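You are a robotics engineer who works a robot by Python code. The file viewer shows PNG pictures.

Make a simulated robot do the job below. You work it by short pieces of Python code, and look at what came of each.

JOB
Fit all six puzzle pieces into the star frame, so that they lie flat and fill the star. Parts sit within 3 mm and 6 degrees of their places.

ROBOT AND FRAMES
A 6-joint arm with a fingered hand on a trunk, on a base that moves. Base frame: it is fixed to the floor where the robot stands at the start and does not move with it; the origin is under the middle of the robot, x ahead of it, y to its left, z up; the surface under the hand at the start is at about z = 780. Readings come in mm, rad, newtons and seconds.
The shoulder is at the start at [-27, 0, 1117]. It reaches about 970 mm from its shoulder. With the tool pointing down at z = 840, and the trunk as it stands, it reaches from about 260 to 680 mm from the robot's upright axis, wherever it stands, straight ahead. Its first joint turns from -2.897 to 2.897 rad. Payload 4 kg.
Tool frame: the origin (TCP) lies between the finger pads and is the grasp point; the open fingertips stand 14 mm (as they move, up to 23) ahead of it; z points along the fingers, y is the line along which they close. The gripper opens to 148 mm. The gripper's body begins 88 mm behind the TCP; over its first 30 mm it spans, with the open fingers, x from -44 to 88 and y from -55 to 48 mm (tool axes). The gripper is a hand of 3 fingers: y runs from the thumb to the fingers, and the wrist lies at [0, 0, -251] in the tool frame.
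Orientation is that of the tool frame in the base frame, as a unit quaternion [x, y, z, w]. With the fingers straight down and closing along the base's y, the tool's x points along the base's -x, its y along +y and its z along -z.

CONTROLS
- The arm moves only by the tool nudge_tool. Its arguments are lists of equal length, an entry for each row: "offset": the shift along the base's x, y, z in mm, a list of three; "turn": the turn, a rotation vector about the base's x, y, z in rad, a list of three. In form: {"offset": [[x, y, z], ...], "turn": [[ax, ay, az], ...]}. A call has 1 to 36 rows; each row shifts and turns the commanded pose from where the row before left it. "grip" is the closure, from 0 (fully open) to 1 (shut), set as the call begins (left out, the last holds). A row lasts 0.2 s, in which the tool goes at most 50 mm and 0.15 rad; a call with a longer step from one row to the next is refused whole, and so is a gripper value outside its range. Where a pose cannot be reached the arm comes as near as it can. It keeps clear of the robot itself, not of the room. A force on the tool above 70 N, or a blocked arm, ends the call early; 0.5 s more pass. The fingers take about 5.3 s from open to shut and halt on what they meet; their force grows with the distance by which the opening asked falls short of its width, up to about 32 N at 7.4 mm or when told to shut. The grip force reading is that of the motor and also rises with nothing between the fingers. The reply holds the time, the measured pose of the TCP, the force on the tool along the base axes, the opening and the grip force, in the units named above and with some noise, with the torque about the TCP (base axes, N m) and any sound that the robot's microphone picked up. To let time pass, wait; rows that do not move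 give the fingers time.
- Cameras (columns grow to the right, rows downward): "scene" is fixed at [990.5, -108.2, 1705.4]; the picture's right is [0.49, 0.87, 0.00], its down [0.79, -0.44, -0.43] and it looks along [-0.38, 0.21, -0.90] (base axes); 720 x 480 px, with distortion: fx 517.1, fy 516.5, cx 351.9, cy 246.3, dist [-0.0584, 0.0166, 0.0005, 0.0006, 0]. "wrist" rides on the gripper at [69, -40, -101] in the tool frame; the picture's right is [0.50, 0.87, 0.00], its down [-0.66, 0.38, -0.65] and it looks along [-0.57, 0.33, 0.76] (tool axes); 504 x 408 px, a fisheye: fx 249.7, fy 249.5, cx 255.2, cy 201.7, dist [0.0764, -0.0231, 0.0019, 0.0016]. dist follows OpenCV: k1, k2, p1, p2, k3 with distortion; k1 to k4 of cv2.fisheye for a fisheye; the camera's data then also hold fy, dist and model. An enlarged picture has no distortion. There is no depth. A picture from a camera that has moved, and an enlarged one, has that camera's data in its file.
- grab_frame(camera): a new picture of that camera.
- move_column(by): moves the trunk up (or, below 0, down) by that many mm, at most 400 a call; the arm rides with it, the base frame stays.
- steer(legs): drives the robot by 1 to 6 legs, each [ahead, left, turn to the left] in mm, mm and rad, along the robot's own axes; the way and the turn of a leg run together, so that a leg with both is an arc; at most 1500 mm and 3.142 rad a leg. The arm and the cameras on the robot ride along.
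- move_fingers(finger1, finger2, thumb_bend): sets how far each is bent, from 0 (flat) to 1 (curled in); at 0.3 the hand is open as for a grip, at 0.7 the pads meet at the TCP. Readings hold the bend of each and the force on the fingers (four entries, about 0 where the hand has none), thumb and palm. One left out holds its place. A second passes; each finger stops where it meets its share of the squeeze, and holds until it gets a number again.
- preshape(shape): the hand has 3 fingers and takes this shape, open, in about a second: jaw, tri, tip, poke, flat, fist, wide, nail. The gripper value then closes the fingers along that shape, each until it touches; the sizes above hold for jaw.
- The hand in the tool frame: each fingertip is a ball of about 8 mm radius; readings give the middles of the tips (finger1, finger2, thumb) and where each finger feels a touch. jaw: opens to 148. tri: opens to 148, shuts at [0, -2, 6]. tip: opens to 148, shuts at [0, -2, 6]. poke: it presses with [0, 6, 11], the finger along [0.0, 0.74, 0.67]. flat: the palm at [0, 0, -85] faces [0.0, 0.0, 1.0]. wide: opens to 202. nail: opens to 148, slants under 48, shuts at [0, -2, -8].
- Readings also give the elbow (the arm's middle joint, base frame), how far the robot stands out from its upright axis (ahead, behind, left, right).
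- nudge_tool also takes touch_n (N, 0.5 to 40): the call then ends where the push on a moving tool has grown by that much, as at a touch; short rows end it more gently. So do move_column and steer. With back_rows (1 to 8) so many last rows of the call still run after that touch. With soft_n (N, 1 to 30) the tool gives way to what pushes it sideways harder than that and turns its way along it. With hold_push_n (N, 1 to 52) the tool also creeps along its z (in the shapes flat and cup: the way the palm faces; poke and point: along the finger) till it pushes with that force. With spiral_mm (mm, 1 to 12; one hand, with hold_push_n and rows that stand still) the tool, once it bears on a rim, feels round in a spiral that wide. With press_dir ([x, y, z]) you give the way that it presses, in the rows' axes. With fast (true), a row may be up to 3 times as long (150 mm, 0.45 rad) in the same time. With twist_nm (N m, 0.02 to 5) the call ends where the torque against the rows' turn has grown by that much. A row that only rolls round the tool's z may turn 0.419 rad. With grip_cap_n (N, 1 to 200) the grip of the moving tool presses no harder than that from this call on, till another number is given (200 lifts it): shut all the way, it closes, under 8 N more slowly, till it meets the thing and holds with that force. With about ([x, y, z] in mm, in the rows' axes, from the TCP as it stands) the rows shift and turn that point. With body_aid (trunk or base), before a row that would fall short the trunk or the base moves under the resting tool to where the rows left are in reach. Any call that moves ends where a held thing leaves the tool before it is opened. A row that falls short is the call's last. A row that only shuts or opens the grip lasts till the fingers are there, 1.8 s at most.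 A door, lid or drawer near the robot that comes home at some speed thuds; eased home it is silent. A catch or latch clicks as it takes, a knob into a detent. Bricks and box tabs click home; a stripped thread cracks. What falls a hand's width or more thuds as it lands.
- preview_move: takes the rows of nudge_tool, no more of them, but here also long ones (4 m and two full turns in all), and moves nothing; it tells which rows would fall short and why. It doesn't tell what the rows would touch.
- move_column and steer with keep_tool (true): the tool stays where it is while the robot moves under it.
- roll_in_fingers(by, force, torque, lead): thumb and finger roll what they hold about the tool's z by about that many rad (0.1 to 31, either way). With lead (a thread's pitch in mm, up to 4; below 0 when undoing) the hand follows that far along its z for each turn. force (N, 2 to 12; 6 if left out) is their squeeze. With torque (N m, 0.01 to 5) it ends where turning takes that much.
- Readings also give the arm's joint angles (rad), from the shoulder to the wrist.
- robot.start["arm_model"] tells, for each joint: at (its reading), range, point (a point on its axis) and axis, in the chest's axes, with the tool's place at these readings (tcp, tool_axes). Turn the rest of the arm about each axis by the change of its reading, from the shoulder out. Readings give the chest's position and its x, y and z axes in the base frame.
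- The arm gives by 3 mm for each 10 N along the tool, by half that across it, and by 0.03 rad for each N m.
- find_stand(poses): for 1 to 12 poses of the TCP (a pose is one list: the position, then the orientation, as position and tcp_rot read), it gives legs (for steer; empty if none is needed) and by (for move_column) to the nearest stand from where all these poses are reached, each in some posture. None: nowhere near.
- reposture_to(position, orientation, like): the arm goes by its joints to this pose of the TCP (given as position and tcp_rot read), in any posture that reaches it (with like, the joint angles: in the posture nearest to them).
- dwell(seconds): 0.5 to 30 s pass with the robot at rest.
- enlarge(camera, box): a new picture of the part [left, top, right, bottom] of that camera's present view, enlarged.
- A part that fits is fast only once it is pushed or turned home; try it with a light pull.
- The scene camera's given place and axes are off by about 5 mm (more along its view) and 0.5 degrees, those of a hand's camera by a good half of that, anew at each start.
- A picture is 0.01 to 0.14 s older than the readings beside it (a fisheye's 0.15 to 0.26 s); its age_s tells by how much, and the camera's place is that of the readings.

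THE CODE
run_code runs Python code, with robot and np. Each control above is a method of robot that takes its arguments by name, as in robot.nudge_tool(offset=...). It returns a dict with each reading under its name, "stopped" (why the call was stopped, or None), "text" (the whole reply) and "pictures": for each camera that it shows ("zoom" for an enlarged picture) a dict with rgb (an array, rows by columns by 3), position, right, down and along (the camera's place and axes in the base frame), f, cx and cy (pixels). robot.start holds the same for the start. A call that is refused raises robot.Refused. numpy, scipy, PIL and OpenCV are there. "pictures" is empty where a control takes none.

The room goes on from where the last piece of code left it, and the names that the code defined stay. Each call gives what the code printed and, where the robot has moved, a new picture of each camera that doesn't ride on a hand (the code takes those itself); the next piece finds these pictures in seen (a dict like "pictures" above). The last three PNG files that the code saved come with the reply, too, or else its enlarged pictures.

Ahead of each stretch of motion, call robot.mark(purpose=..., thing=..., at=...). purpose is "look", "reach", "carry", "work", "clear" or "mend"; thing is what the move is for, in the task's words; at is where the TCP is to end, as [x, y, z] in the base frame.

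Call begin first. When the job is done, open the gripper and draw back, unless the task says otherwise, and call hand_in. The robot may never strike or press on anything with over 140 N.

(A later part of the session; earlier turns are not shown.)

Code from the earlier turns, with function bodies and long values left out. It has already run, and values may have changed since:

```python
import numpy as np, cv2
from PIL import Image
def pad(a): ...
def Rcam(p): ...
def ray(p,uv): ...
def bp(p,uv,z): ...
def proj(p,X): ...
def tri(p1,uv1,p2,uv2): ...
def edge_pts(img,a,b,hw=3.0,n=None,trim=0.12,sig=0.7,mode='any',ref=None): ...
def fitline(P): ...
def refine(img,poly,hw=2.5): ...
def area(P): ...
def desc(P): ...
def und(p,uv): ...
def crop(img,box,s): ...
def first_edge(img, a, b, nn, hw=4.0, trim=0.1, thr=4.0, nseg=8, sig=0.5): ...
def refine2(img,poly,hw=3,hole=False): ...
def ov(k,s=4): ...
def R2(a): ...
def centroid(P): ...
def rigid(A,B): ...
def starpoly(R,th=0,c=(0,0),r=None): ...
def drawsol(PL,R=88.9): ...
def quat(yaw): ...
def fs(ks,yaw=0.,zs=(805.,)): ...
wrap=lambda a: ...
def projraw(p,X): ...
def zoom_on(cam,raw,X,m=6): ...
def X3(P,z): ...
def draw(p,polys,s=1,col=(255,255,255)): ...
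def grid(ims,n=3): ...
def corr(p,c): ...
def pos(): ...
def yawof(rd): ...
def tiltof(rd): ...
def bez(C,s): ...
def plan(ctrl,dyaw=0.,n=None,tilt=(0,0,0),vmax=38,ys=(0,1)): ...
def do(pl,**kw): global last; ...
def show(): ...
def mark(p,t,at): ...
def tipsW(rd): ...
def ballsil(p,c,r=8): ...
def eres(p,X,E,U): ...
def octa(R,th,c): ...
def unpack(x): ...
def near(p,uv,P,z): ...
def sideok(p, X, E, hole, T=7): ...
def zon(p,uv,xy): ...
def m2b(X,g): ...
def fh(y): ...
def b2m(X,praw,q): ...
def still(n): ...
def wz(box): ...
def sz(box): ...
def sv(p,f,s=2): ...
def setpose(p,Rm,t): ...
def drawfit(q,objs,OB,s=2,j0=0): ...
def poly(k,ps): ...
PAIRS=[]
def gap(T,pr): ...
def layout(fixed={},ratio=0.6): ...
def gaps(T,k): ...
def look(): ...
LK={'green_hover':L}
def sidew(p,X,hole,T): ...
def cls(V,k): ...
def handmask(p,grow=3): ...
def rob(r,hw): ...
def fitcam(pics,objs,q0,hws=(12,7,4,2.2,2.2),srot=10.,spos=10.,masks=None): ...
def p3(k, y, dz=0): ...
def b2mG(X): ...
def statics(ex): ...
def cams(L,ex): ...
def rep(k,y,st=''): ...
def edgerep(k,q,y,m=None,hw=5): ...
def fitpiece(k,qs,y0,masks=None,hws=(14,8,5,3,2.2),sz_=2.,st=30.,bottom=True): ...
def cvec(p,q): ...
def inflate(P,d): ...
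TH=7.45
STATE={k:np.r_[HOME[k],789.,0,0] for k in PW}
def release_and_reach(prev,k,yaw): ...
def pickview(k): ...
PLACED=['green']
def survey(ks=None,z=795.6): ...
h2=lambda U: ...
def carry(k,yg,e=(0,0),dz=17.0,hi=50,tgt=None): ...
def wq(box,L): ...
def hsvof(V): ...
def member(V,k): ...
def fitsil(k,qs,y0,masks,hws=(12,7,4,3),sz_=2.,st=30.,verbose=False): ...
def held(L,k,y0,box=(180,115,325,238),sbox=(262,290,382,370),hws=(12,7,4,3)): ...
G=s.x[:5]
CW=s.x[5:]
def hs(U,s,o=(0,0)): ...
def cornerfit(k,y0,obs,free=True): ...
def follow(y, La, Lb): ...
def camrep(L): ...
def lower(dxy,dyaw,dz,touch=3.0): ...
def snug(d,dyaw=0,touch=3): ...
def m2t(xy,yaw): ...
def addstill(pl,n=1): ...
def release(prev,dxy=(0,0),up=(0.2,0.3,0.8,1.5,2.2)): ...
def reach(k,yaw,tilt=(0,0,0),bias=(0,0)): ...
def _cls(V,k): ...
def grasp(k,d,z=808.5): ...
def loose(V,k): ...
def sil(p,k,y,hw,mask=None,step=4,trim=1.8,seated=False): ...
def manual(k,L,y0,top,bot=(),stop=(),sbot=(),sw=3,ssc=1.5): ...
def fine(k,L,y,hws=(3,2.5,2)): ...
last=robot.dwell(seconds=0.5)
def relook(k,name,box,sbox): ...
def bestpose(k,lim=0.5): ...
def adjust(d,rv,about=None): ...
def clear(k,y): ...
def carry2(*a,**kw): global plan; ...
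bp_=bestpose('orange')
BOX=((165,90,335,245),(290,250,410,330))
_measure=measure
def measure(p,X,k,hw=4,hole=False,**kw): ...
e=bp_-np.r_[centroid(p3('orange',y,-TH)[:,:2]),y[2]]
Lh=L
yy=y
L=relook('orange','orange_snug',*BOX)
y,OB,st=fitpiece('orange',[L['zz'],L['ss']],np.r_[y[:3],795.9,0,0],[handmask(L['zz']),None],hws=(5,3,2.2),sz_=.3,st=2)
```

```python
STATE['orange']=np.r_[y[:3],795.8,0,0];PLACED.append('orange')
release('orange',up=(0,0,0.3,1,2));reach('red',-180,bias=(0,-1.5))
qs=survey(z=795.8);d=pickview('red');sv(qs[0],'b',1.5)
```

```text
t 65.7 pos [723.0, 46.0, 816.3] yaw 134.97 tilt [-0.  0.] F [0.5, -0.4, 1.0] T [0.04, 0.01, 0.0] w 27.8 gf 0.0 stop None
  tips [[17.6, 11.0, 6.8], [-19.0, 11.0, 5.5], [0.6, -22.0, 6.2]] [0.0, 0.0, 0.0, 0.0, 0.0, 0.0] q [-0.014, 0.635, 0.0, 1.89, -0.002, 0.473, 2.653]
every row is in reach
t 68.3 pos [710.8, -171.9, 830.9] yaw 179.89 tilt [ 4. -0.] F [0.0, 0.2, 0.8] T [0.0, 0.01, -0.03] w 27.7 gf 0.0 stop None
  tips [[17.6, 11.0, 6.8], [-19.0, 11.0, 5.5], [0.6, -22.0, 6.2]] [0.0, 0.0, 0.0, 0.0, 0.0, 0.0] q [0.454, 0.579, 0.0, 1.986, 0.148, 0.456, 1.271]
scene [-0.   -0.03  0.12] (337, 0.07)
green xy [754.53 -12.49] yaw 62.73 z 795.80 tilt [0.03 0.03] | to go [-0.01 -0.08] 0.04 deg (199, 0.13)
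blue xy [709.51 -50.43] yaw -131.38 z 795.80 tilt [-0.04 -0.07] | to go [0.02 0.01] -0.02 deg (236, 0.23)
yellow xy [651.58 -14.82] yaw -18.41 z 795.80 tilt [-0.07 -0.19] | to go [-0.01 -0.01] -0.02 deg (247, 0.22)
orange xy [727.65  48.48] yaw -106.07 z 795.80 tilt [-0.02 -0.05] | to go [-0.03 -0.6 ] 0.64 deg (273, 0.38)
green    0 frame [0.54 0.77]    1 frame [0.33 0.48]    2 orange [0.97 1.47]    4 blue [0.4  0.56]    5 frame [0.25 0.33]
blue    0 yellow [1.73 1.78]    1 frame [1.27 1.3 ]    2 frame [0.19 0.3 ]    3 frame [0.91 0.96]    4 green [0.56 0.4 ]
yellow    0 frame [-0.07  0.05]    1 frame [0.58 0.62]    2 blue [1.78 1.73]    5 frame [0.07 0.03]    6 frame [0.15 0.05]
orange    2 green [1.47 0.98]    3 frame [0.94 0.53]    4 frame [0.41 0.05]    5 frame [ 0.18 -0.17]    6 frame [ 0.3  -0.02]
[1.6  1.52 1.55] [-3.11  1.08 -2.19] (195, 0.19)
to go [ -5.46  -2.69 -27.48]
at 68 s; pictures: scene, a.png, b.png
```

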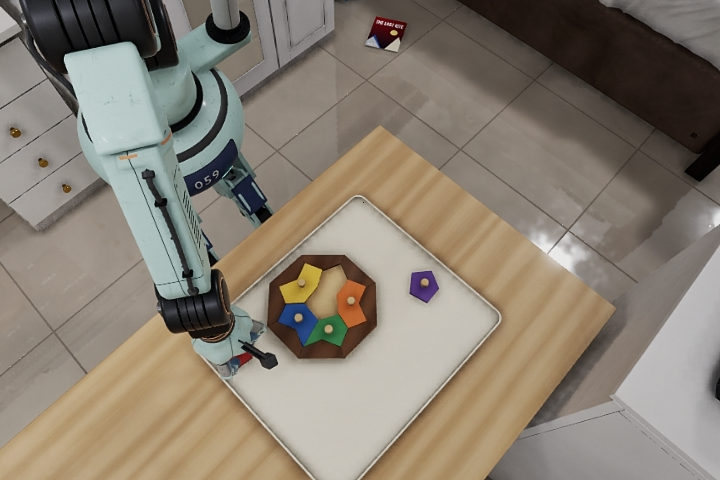

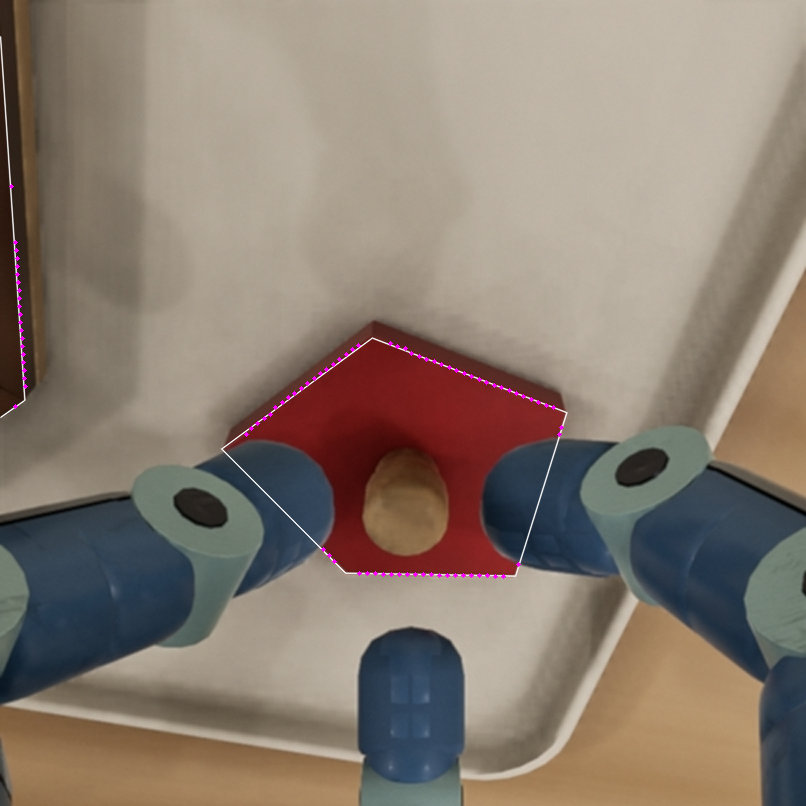

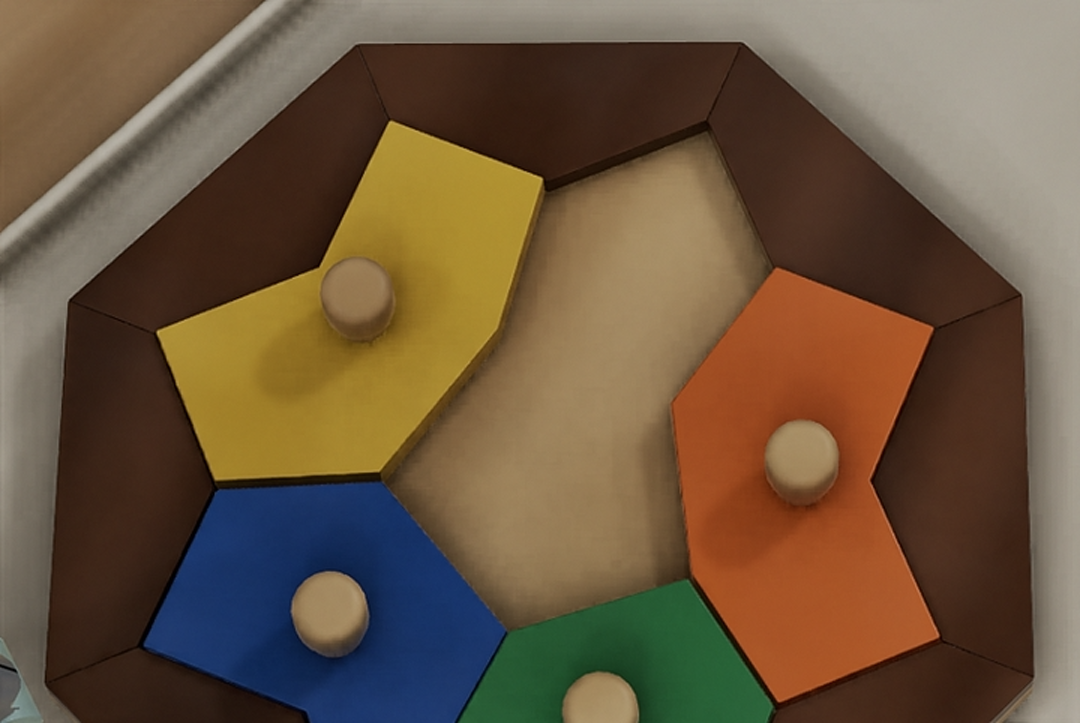

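```python
grasp('red',d*[.9,.9,1],pos()[2]+d[2]+3.2);print(last['touch'])
```

```text
t 69.9 pos [705.9, -174.7, 807.0] yaw 179.89 tilt [ 4. -0.] F [-0.5, 0.0, 1.2] T [-0.01, 0.04, -0.05] w 27.7 gf 0.0 stop None
  tips [[17.6, 11.0, 6.8], [-19.0, 11.0, 5.5], [0.6, -22.0, 6.2]] [0.0, 1.1, 0.0, 0.0, 0.1, 0.1] q [0.461, 0.63, 0.0, 1.997, 0.169, 0.394, 1.243]
Traceback (most recent call last):
  File "code60", line 2, in <module>
    grasp('red',d*[.9,.9,1],pos()[2]+d[2]+3.2);print(last['touch'])
    ~~~~~^^^^^^^^^^^^^^^^^^^^^^^^^^^^^^^^^^^^^
  File "code47", line 11, in grasp
    assert last['stopped'] is None and max(last['finger forces'])<0.6
           ^^^^^^^^^^^^^^^^^^^^^^^^^^^^^^^^^^^^^^^^^^^^^^^^^^^^^^^^^^
AssertionError
at 70 s; pictures: scene, 297_zoom.png, 298_zoom.png
```

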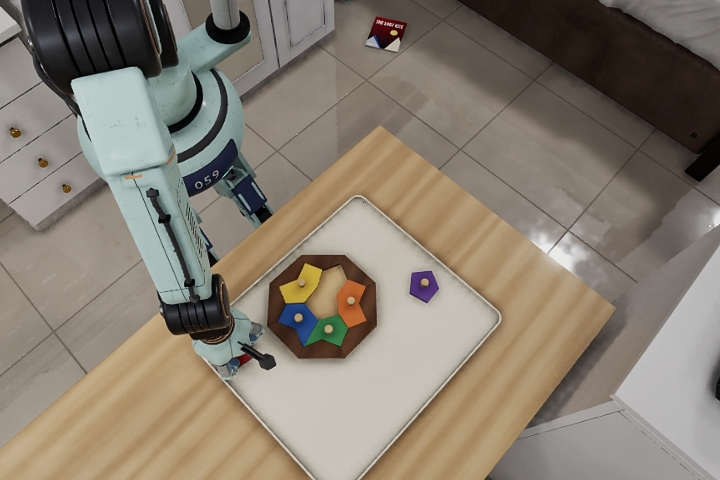

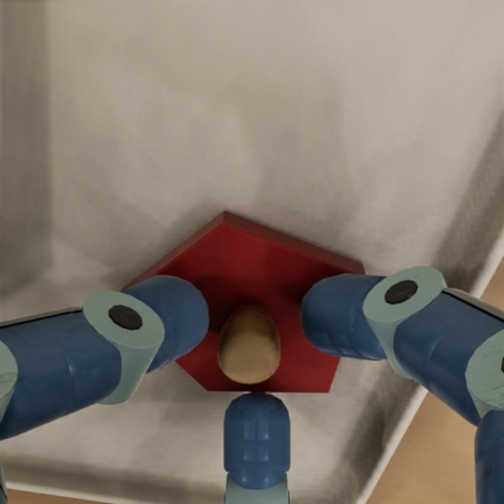

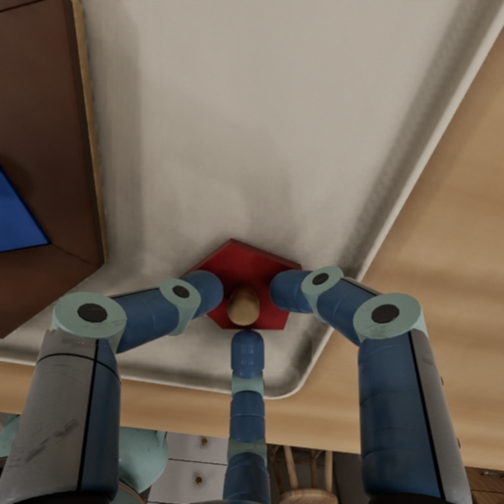

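```python
do(dict(offset=[[-0.2,0.3,1.7]],turn=[[0,0,0]]))
assert max(last['finger forces'])<0.5
do(still(1),grip=1.0,grip_cap_n=16);print(last['touch'])
def gripped(k):
    Lg=dict(w=wz([150,60,350,230]),wide=wz([90,20,420,290]),rd=last);a=corr(Lg['w'],CW);q0=setpose(Lg['w'],Rcam(a),b2mG(a['position'])+[1,0,-1.6])
    qw,c,OB,st=fitcam([Lg['w'],Lg['wide']],statics(k),q0,hws=(9,6,4,2.2),srot=2,spos=1,masks=[handmask(Lg['w']),handmask(Lg['wide'])]);print('at',qw[0]['position']-q0['position'],c[3:],st);Lg['qw']=qw
    y,OB,st=fitpiece(k,[qw[0]],STATE[k],[handmask(qw[0])],sz_=1,st=.5);print('gripped',(y-STATE[k])*[1,1,57.3,1,1,1],st[:2],'h',qw[0]['position'][2]-y[3]);Lg['y']=y;LK[k+'_at']=Lg
    Image.fromarray(drawfit(qw[0],[(p3(k,y),0,0)],OB,1.6)).save('a.png')
gripped('red')
```

```text
t 70.3 pos [705.0, -174.7, 809.4] yaw 179.89 tilt [ 2. -0.] F [-1.0, 0.4, 0.1] T [-0.01, -0.01, 0.03] w 27.7 gf 0.0 stop None
  tips [[17.6, 11.0, 6.8], [-19.0, 11.0, 5.5], [0.6, -22.0, 6.2]] [0.0, 0.0, 0.1, 0.0, 0.0, 0.0] q [0.461, 0.625, 0.0, 1.998, 0.169, 0.396, 1.243]
t 71.6 pos [705.0, -174.7, 809.2] yaw 179.89 tilt [ 4. -0.] F [0.0, 0.0, -0.1] T [0.01, 0.0, -0.02] w 12.2 gf 15.7 stop None
  tips [[10.6, 6.3, 4.6], [-9.8, 6.6, 5.3], [0.0, -13.1, 4.2]] [13.2, 13.0, 0.0, 0.1, 13.1, 0.1] q [0.461, 0.625, 0.0, 1.998, 0.169, 0.398, 1.243]
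[[6.8, 3.6, 6.1], [-4.7, 3.5, 6.1], [0.4, -8.0, 4.6]]
at [0.04 0.7  0.8 ] [ 0.67  0.78 -1.47] (92, 0.11)
gripped [ 5.08 -2.15 -0.34  4.55 -0.14  0.1 ] (94, 0.25) h 116.76551850322664
at 72 s; pictures: scene, a.png
```

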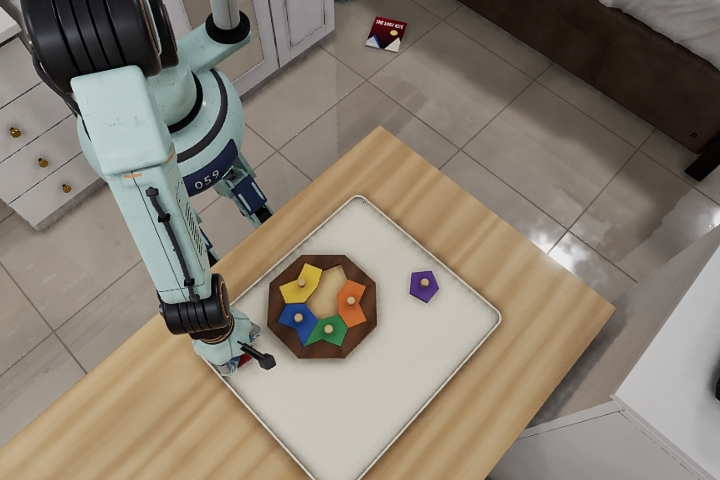

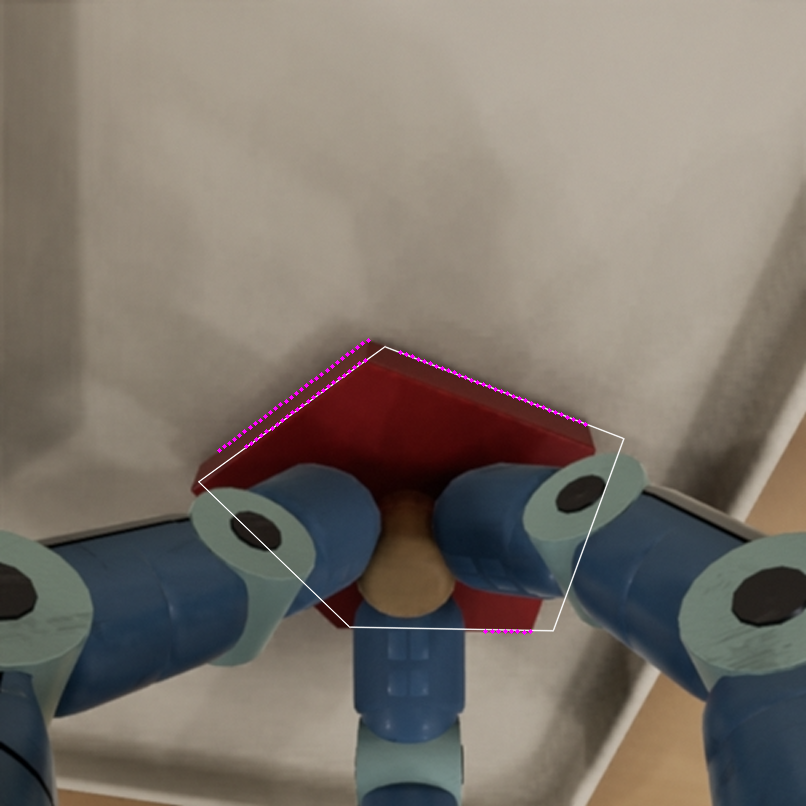

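```python
Lg=LK['red_at'];q=Lg['qw'][0]
y,r_=cornerfit('red',STATE['red'],[(q,hs([(369,360),(595,450),(533,632),(338,628),(191,490)],1.6),0),(q,hs([(371,340),(589,426)],1.6),-TH)],False);print((y-STATE['red'])*[1,1,57.3,1,1,1],r_)
y,OB,sd=fitsil('red',[q],y,[handmask(q)],hws=(2.5,2),sz_=1,st=2,verbose=True);print((y-STATE['red'])*[1,1,57.3,1,1,1],q['position'][2]-y[3]);Lg['y']=y
assert abs(y[3]-789)<2.5
TG,g_=layout({k:STATE[k][:3] for k in PLACED});print(g_);gaps(TG,'red');bp_=bestpose('red')
carry2('red',y,(0,0),dz=17.0,tgt=bp_,hi=56)
BOX=((185,125,322,238),(262,245,382,325))
L=relook('red','red_hover',*BOX);yf=follow(y,Lg,L);rep('red',yf)
y=fine('red',L,yf,hws=(4,3,2));clear('red',y);print((bp_-y[:3])*[1,1,57.3])
```

```text
[ 0.07 -1.83 -0.47 -0.11 -0.    0.  ] [-0.63  1.05  1.02 -0.82 -0.33 -0.28 -0.7  -0.18  0.24 -0.76 -0.24  0.77  0.57  0.03]
    [(0, 1, 'b', 33, 0.0), (0, 2, 'b', 30, 0.0), (0, 4, 't', 7, 0.1)]
[ 0.36 -1.35 -0.34  0.54 -0.16  0.13] 120.77913324236465
1.2281478532047911
    0 purple [0.87 0.94]    1 orange [1.17 1.56]    2 frame [0.72 0.36]    3 frame [0.56 0.51]    4 yellow [1.45 1.3 ]
best [ 0.41 -0.5   0.21  0.91]
every row is in reach 16
knob clearance 18.6
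t 74.9 pos [667.1, 40.1, 826.7] yaw -162.51 tilt [1.98 0.3 ] F [-0.8, 0.2, 0.4] T [0.01, 0.01, 0.0] w 12.4 gf 16.2 stop None
  tips [[10.6, 6.3, 4.6], [-10.2, 4.5, 4.7], [0.0, -13.1, 4.2]] [13.7, 14.0, 0.0, 0.0, 14.6, 0.0] q [-0.037, 0.538, 0.0, 2.087, -0.014, 0.377, 1.593]
wrist [ 1.94  0.01 -3.97] [-2.33 -1.39  1.18] (429, 0.18)
scene [-0.    0.   -0.01 -0.01 -0.   -0.05] (740, 0.15)
red xy [670.56  42.44] yaw 17.41 z 806.54 tilt [-5.39  4.59] | to go [-1.69 -0.36] -0.05 deg 
    [(0, 1, 'b', 54, 0.2), (0, 2, 'b', 48, -0.1), (0, 4, 't', 11, 0.0), (1, 0, 'b', 22, 0.1), (1, 1, 'b', 6, -0.1), (1, 2, 't', 8, 0.5), (1, 4, 't', 7, 1.4)]
red xy [670.59  42.54] yaw 16.70 z 807.48 tilt [-8.69  9.39] | to go [-1.73 -0.47] 0.67 deg [ 0.12  0.06  0.35  0.24  9.08 14.74]
    1 orange [-0.25 -0.3 ]    2 frame [ 0.28 -0.5 ]    3 frame [2.46 2.  ]    4 yellow [3.04 2.47]
[-1.32 -0.97  0.91]
at 75 s; pictures: scene, a.png, b.png
```

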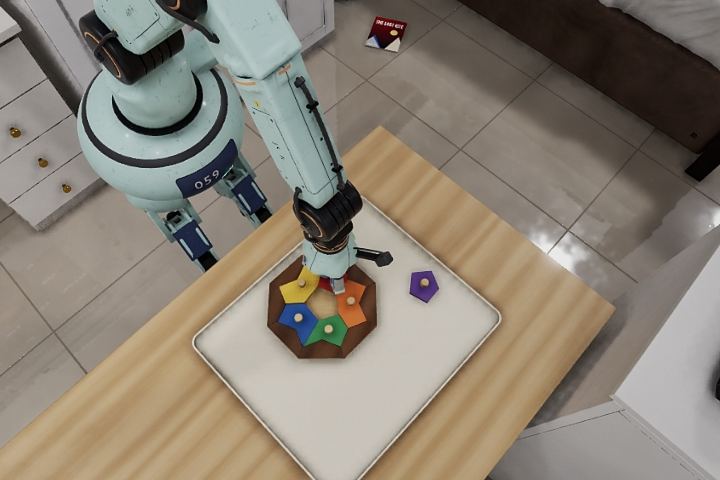

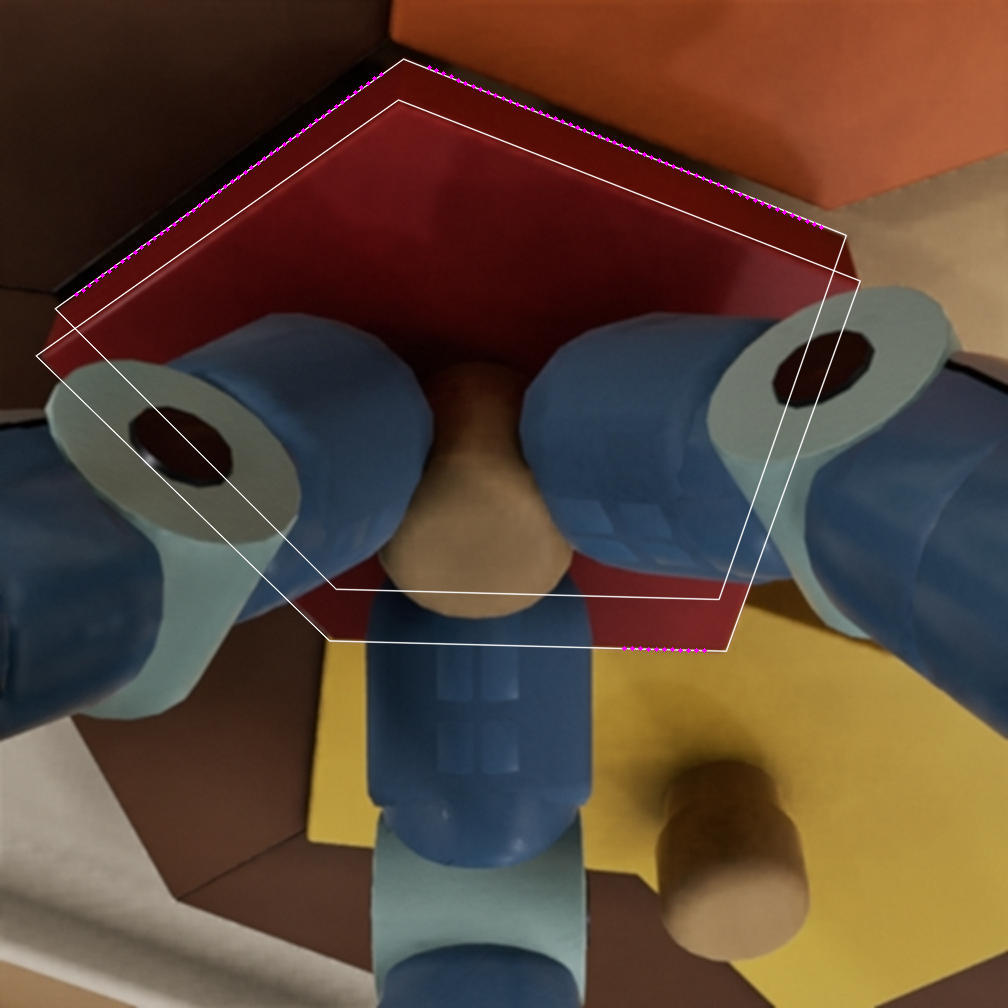

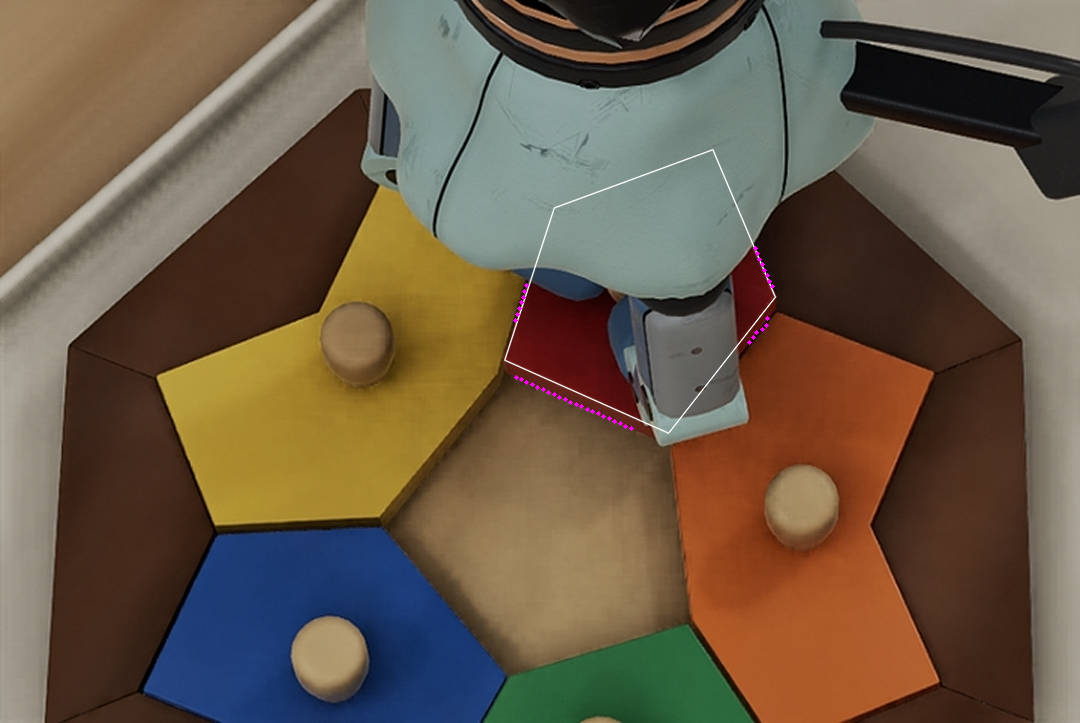

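```python
lower([-1.0,-0.6],np.radians(0.7),12.0)
Lh=L;yy=y;L=relook('red','red_down',*BOX);y=follow(yy,Lh,L);rep('red',y);clear('red',y)
sv(L['zz'],'a');sv(L['ss'],'b',1.5)
```

```text
t 76.5 pos [666.9, 39.8, 814.5] yaw -161.58 tilt [1.97 0.32] F [-0.5, 0.0, 1.1] T [0.04, -0.01, 0.01] w 12.5 gf 16.2 stop None
  tips [[10.6, 6.3, 4.6], [-10.2, 4.5, 4.7], [0.0, -13.1, 4.2]] [13.9, 14.2, 0.1, 0.0, 15.1, 0.1] q [-0.037, 0.564, 0.0, 2.087, -0.014, 0.351, 1.58]
wrist [ 1.51 -0.17 -2.27] [-4.58 -2.39 -1.8 ] (514, 0.19)
scene [-0.    0.   -0.01 -0.01  0.   -0.03] (740, 0.14)
red xy [669.3   42.55] yaw 17.52 z 796.11 tilt [-9.03  9.33] | to go [-0.43 -0.48] -0.15 deg 
    1 orange [0.61 1.1 ]    2 frame [ 0.25 -0.02]    3 frame [0.81 0.86]    4 yellow [1.96 1.91]
at 77 s; pictures: scene, a.png, b.png
```

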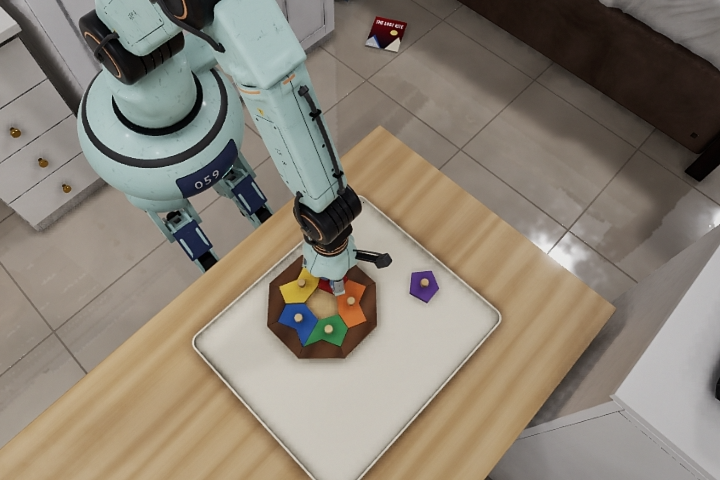

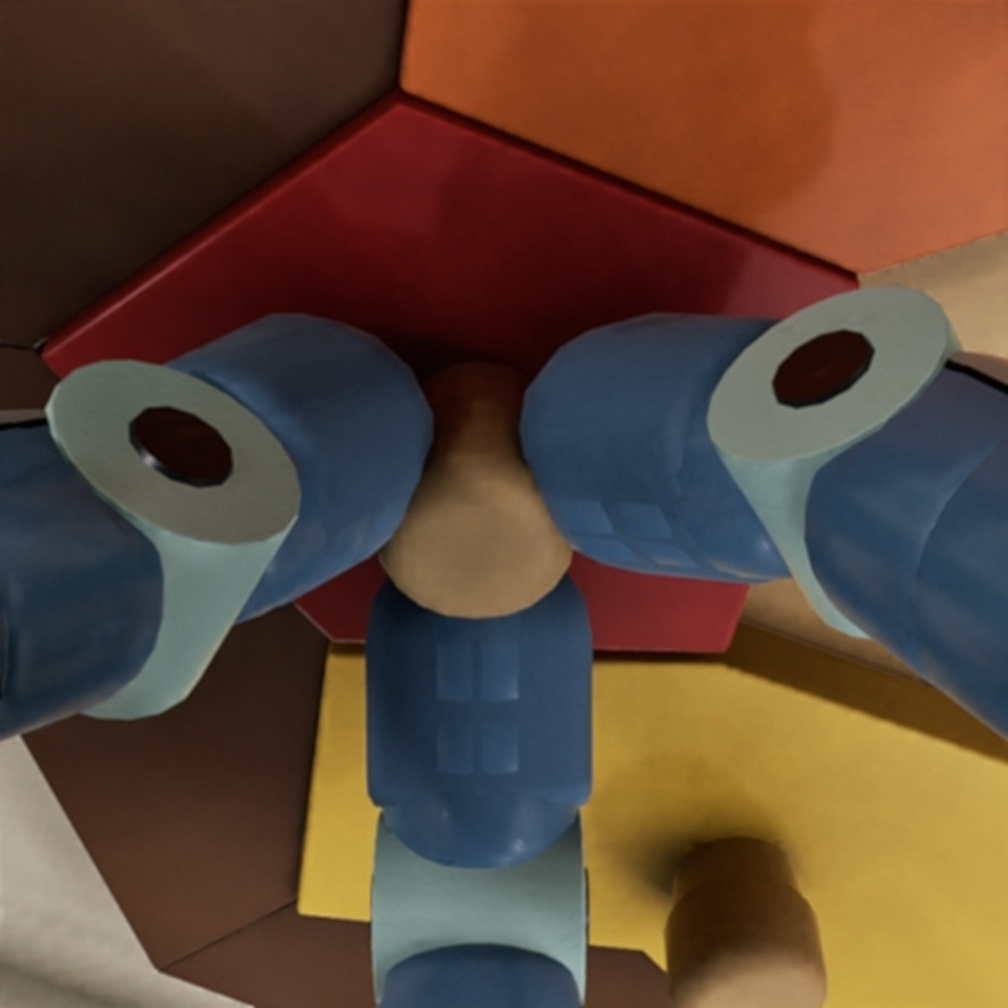

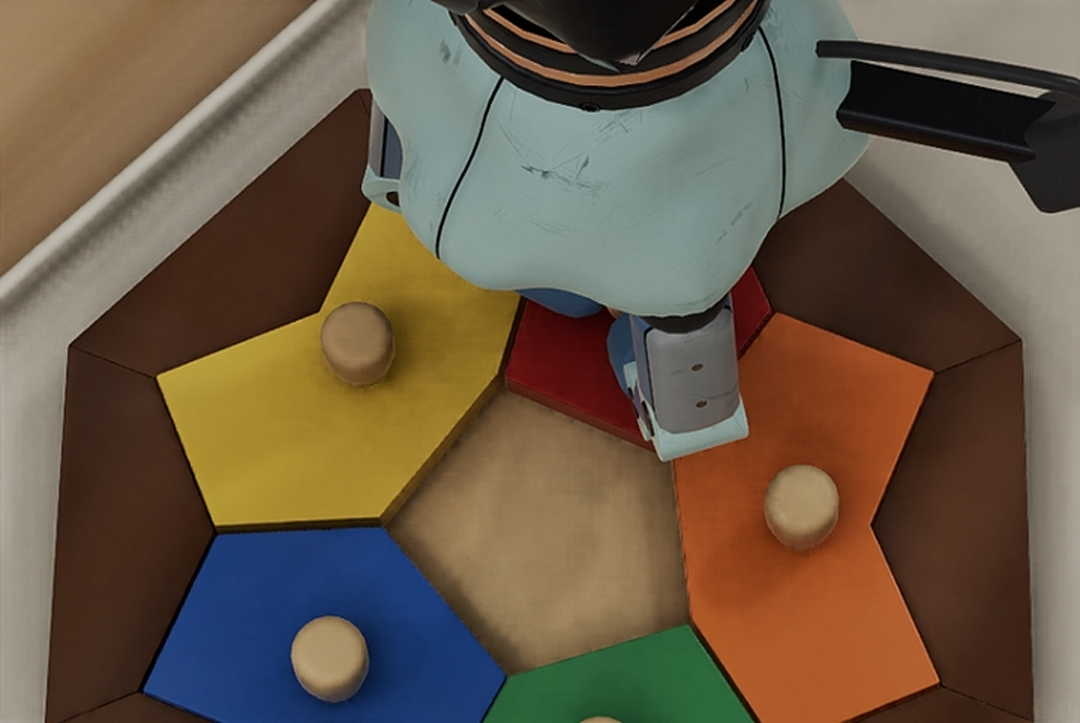

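```python
STATE['red']=np.r_[y[:3],795.8,0,0];PLACED.append('red')
def m2t(xy,yaw):return m2b(np.r_[xy,789],G)[:2]-[2.2,1.8]
def addstill(pl,n=2):return dict(offset=pl['offset']+[[0,0,0]]*n,turn=pl['turn']+[[0,0,0]]*n)
release('red',up=(0,0,0.3,1,2));reach('purple',-150)
qs=survey(z=795.9);d=pickview('purple');sv(qs[0],'b',1.5)
TG,g_=layout({k:STATE[k][:3] for k in PLACED});print(g_);gaps(TG,'purple');bp_=bestpose('purple')
```

```text
t 78.4 pos [666.4, 39.8, 818.2] yaw -161.58 tilt [1.97 0.32] F [0.7, -0.5, -1.1] T [0.01, -0.02, -0.03] w 27.0 gf 0.1 stop None
  tips [[17.9, 9.9, 4.9], [-19.0, 10.3, 5.5], [-0.4, -21.6, 6.7]] [0.0, 0.0, 0.0, 0.0, 0.1, 0.0] q [-0.037, 0.559, 0.0, 2.087, -0.014, 0.356, 1.58]
every row is in reach
t 81.4 pos [756.9, 185.3, 832.2] yaw -149.73 tilt [3.86 1.04] F [-0.4, 0.5, 0.4] T [0.01, 0.02, 0.01] w 27.0 gf 0.0 stop None
  tips [[17.9, 9.9, 4.9], [-19.0, 10.3, 5.5], [-0.4, -21.6, 6.7]] [0.0, 0.0, 0.0, 0.0, 0.1, 0.0] q [-0.23, 0.759, 0.0, 1.545, -0.047, 0.702, 1.59]
scene [ 0.   -0.04  0.05] (337, 0.08)
green xy [754.56 -12.5 ] yaw 62.73 z 795.90 tilt [0.03 0.03] | to go [-0.03  0.01] 0.00 deg (189, 0.12)
blue xy [709.56 -50.42] yaw -131.40 z 795.90 tilt [-0.02 -0.07] | to go [-0.05 -0.01] 0.02 deg (236, 0.27)
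yellow xy [651.6  -14.84] yaw -18.44 z 795.90 tilt [-0.08 -0.16] | to go [-0.02  0.02] 0.03 deg (253, 0.23)
orange xy [727.61  48.41] yaw -105.94 z 795.90 tilt [-0.03  0.06] | to go [0.05 0.07] -0.13 deg (272, 0.37)
red xy [669.38  42.43] yaw 17.78 z 795.90 tilt [-0.18  0.05] | to go [-0.51 -0.36] -0.41 deg (202, 0.45)
green    0 frame [0.51 0.74]    1 frame [0.31 0.46]    2 orange [1.   1.42]    4 blue [0.37 0.55]    5 frame [0.22 0.3 ]
blue    0 yellow [1.75 1.8 ]    1 frame [1.33 1.33]    2 frame [0.18 0.27]    3 frame [0.92 0.95]    4 green [0.55 0.37]
yellow    0 frame [-0.05  0.06]    1 frame [0.57 0.59]    2 blue [1.8  1.75]    4 red [2.07 1.95]    5 frame [0.11 0.05]    6 frame [0.18 0.06]
orange    0 red [0.9  0.33]    2 green [1.43 1.  ]    3 frame [0.92 0.6 ]    4 frame [0.39 0.11]    5 frame [0.27 0.  ]    6 frame [0.3  0.05]
red    1 orange [0.32 0.9 ]    2 frame [0.23 0.12]    3 frame [0.85 1.06]    4 yellow [1.95 2.07]
[ 1.02  0.02 -1.13] [ 0.52 -1.74 -2.42] (244, 0.18)
to go [  0.53   0.68 -23.63]
1.2053429328493577
    0 green [1.16 1.12]    1 orange [1.25 1.63]    2 red [1.06 0.77]    3 yellow [1.28 1.53]    4 blue [1.15 1.1 ]
best [ 0.14 -0.12  0.06  0.98]
at 81 s; pictures: scene, a.png, b.png
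```

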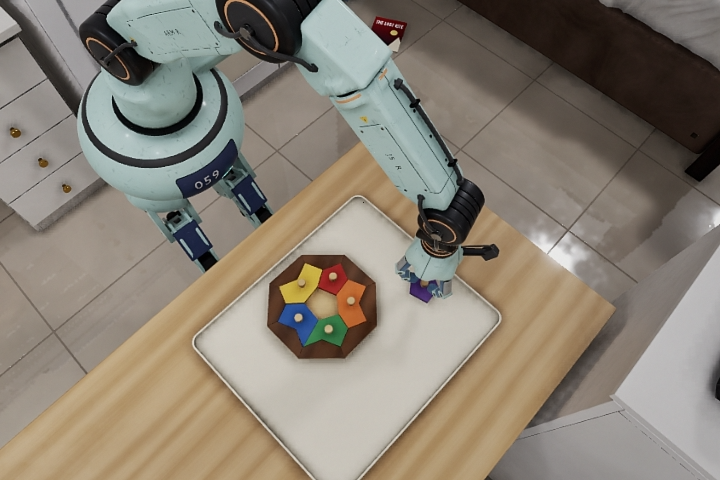

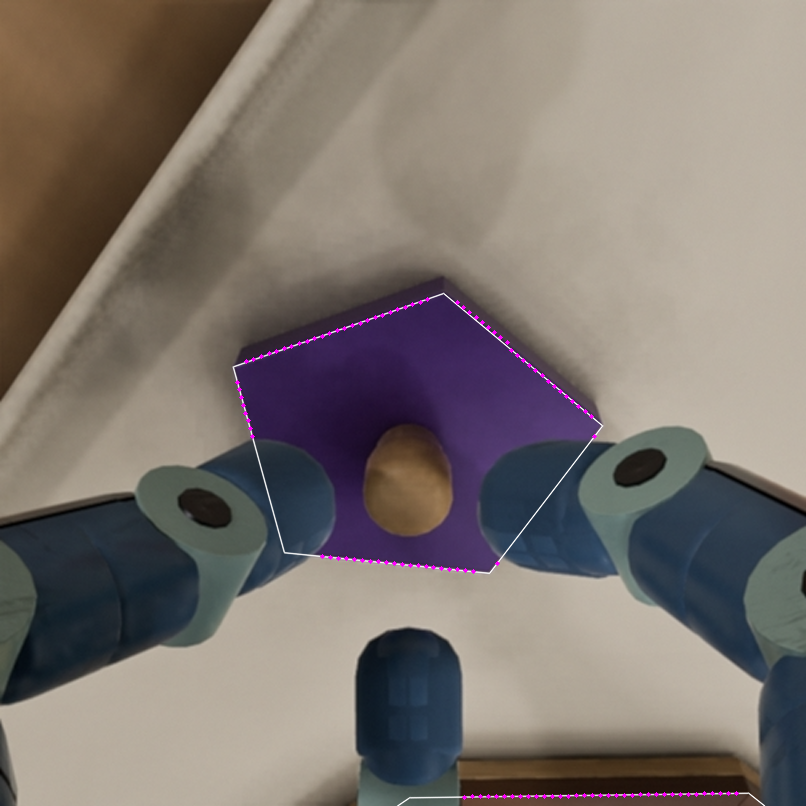

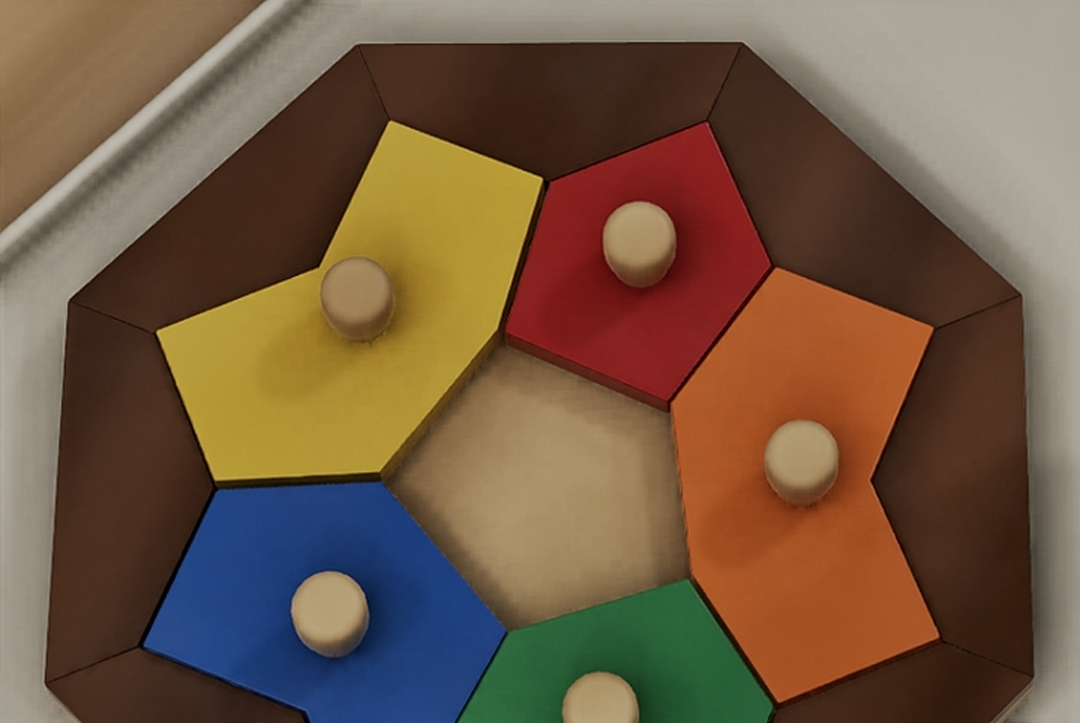

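```python
grasp('purple',d,pos()[2]+d[2]+1.2);print(last['touch']);gripped('purple')
```

```text
t 83.0 pos [758.9, 186.2, 808.3] yaw -149.73 tilt [3.86 1.04] F [0.2, -0.4, 0.3] T [0.01, 0.01, 0.01] w 27.0 gf 0.1 stop None
  tips [[17.9, 9.9, 4.9], [-19.0, 10.3, 5.5], [-0.4, -21.6, 6.7]] [0.0, 0.0, 0.1, 0.1, 0.1, 0.1] q [-0.23, 0.806, 0.0, 1.529, -0.049, 0.67, 1.592]
t 84.4 pos [758.9, 186.3, 808.4] yaw -149.73 tilt [3.86 1.04] F [-0.6, 0.3, 0.1] T [-0.01, 0.03, 0.01] w 10.3 gf 15.7 stop None
  tips [[11.4, 6.4, 5.7], [-12.0, 5.9, 6.1], [-0.1, -10.4, 4.8]] [13.8, 14.5, 0.0, 0.0, 14.0, 0.1] q [-0.23, 0.806, 0.0, 1.529, -0.049, 0.67, 1.592]
at [0.17 0.32 0.04] [0.66 0.15 1.24] (166, 0.14)
gripped [ 0.99 -1.81  0.19  0.    0.03  0.01] (92, 0.59)
h 120.77412163651672
[[6.3, 3.6, 5.8], [-6.8, 4.2, 6.4], [0.3, -6.3, 6.3]]
at [ 0.09 -0.   -0.87] [ 1.33 -0.19 -0.06] (78, 0.13)
gripped [ 1.33 -1.17 -0.83  0.43  0.06 -0.06] (82, 0.26) h 119.61573804246325
at 84 s; pictures: scene, a.png
```

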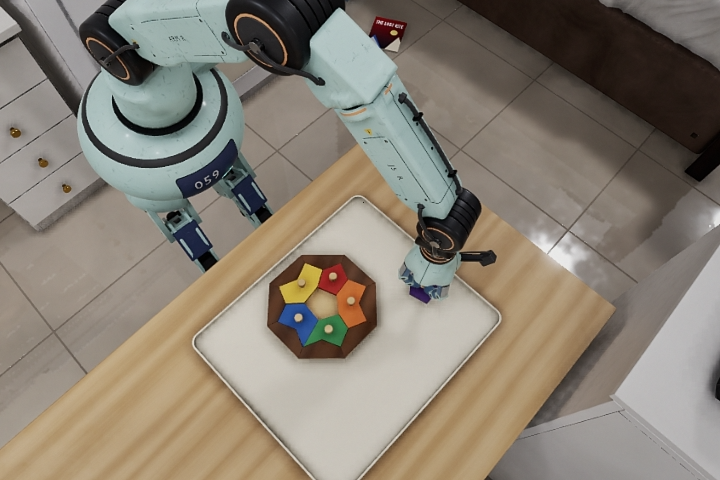

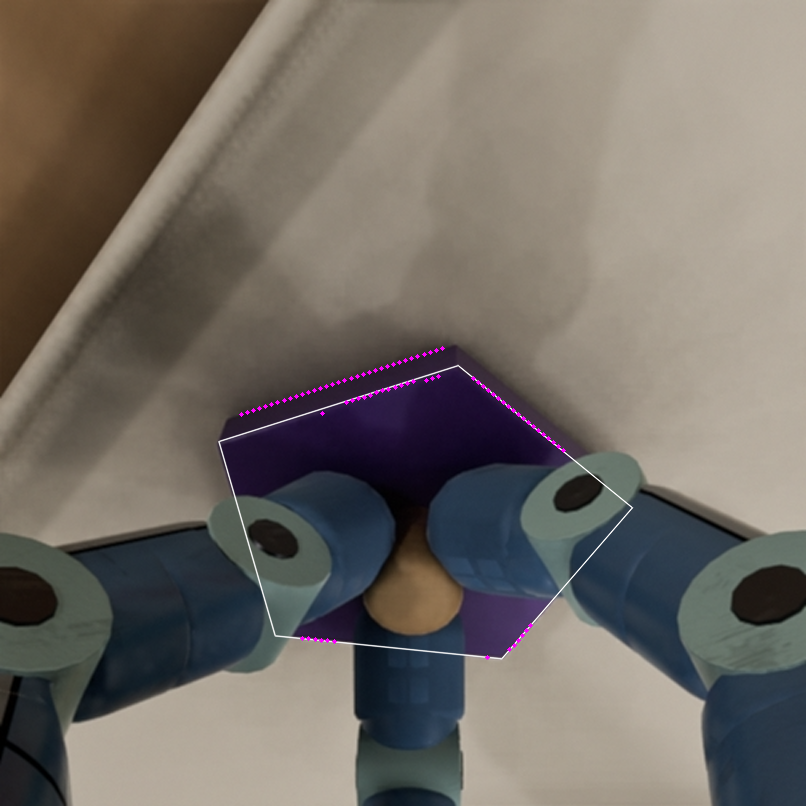

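```python
Lg=LK['purple_at'];q=Lg['qw'][0]
y,OB,sd=fitsil('purple',[q],Lg['y'],[handmask(q)],hws=(2.5,2),sz_=1,st=2,verbose=True);print((y-STATE['purple'])*[1,1,57.3,1,1,1])
carry2('purple',y,(0,0),dz=17.5,tgt=bp_,hi=58)
BOX=((185,122,330,240),(262,266,382,346))
L=relook('purple','purple_hover',*BOX);yf=follow(y,Lg,L);rep('purple',yf)
y=fine('purple',L,yf,hws=(4,3,2));clear('purple',y);print((bp_-y[:3])*[1,1,57.3])
```

```text
[(0, 0, 't', 6, 0.2), (0, 1, 'b', 11, 0.1), (0, 2, 'b', 34, -0.2), (0, 3, 't', 4, 0.4), (0, 4, 't', 8, -0.4)]
[ 1.4  -0.94 -0.47  0.68  0.27 -0.53]
every row is in reach 16
knob clearance 17.8
t 87.7 pos [698.1, 0.0, 825.5] yaw -101.52 tilt [-0.98  4.36] F [0.0, 0.9, 0.1] T [-0.02, -0.01, 0.0] w 10.3 gf 15.8 stop None
  tips [[11.4, 6.4, 5.7], [-11.0, 5.6, 5.4], [-0.1, -10.4, 4.8]] [13.9, 14.7, 0.1, 0.0, 13.9, 0.0] q [0.07, 0.567, 0.0, 2.016, 0.03, 0.424, 0.386]
wrist [ 1.36  0.61 -0.53] [-1.29 -3.83 -1.23] (595, 0.25)
scene [-0.    0.    0.01  0.04 -0.01 -0.16] (616, 0.13)
purple xy [701.96   0.89] yaw 47.84 z 807.21 tilt [0.28 6.58] | to go [0.9  0.85] -0.25 deg 
    [(0, 0, 't', 10, -0.2), (0, 1, 'b', 36, 0.3), (0, 2, 'b', 52, -0.2), (0, 3, 't', 7, -0.1), (0, 4, 't', 13, 0.1), (1, 0, 'b', 28, -0.6), (1, 1, 't', 8, -0.4)]
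purple xy [702.07   1.2 ] yaw 47.27 z 808.27 tilt [9.96 7.48] | to go [0.79 0.54] 0.33 deg [0.06 0.09 0.24 0.2  5.56 6.04]
    0 green [1.98 1.72]    1 orange [2.13 2.3 ]    2 red [1.02 0.51]    3 yellow [0.43 0.46]    4 blue [0.97 0.68]
[0.93 0.42 0.4 ]
at 88 s; pictures: scene, a.png, b.png
```

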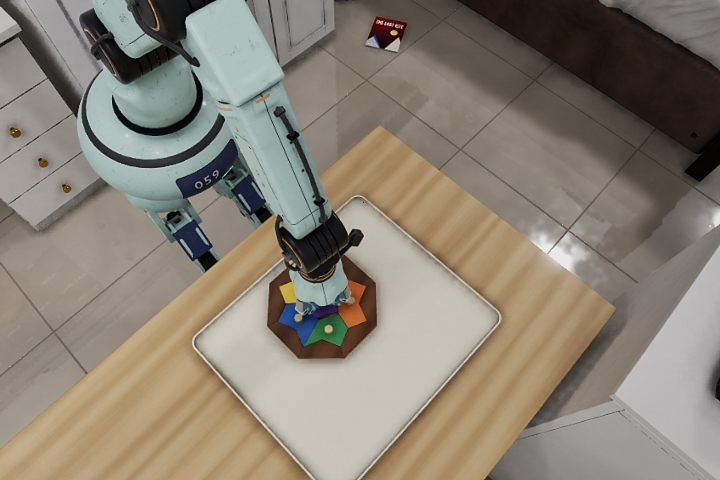

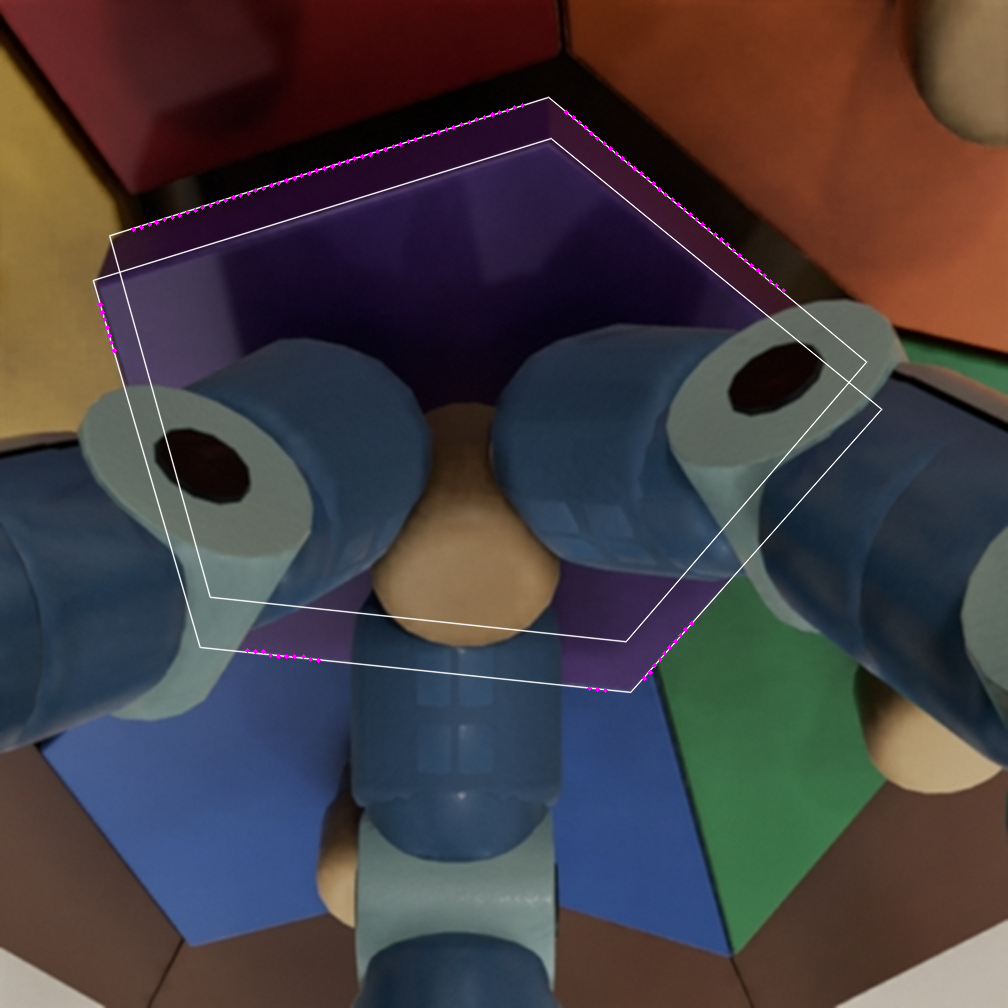

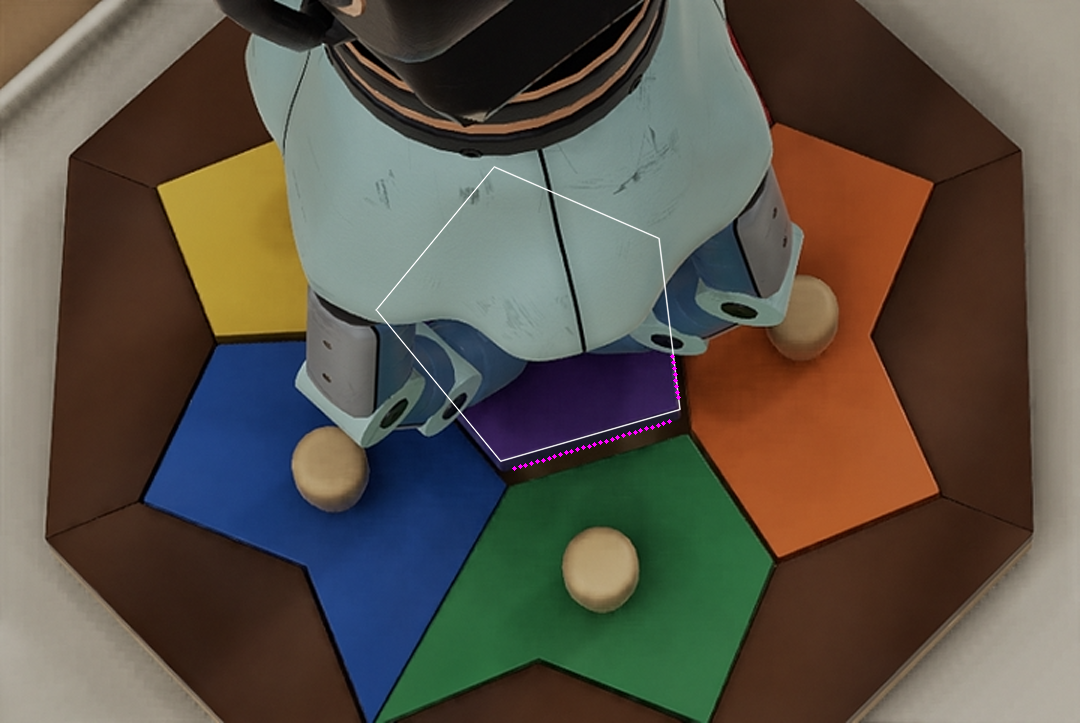

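```python
lower([0.7,0.15],np.radians(0.2),13.0)
Lh=L;yy=y;L=relook('purple','purple_down',*BOX);y=follow(yy,Lh,L);rep('purple',y);clear('purple',y)
sv(L['zz'],'a');sv(L['ss'],'b',1.5)
```

```text
t 89.6 pos [699.5, 0.7, 813.3] yaw -101.61 tilt [-0.98  4.36] F [-0.1, -0.4, 1.2] T [-0.01, 0.04, -0.01] w 10.4 gf 16.1 stop stopped in row 7: the force on the tool changed by as much as was asked; the commanded pose now lies on the row's line, as far along as the tool got
  tips [[11.4, 6.4, 5.7], [-11.0, 5.6, 5.4], [-0.1, -10.4, 4.8]] [14.1, 15.6, 0.0, 0.0, 14.5, 0.0] q [0.068, 0.597, 0.0, 2.005, 0.028, 0.403, 0.387]
wrist [ 0.16  0.22 -1.16] [ 0.66 -0.62  0.11] (573, 0.27)
scene [-0.    0.    0.    0.02  0.02  0.07] (630, 0.13)
purple xy [703.03   1.78] yaw 47.20 z 796.14 tilt [10.83  4.57] | to go [-0.18 -0.04] 0.40 deg 
    0 green [1.16 0.85]    1 orange [1.24 1.37]    2 red [1.16 0.6 ]    3 yellow [1.6  1.58]    4 blue [1.4  1.06]
at 90 s; pictures: scene, a.png, b.png
```

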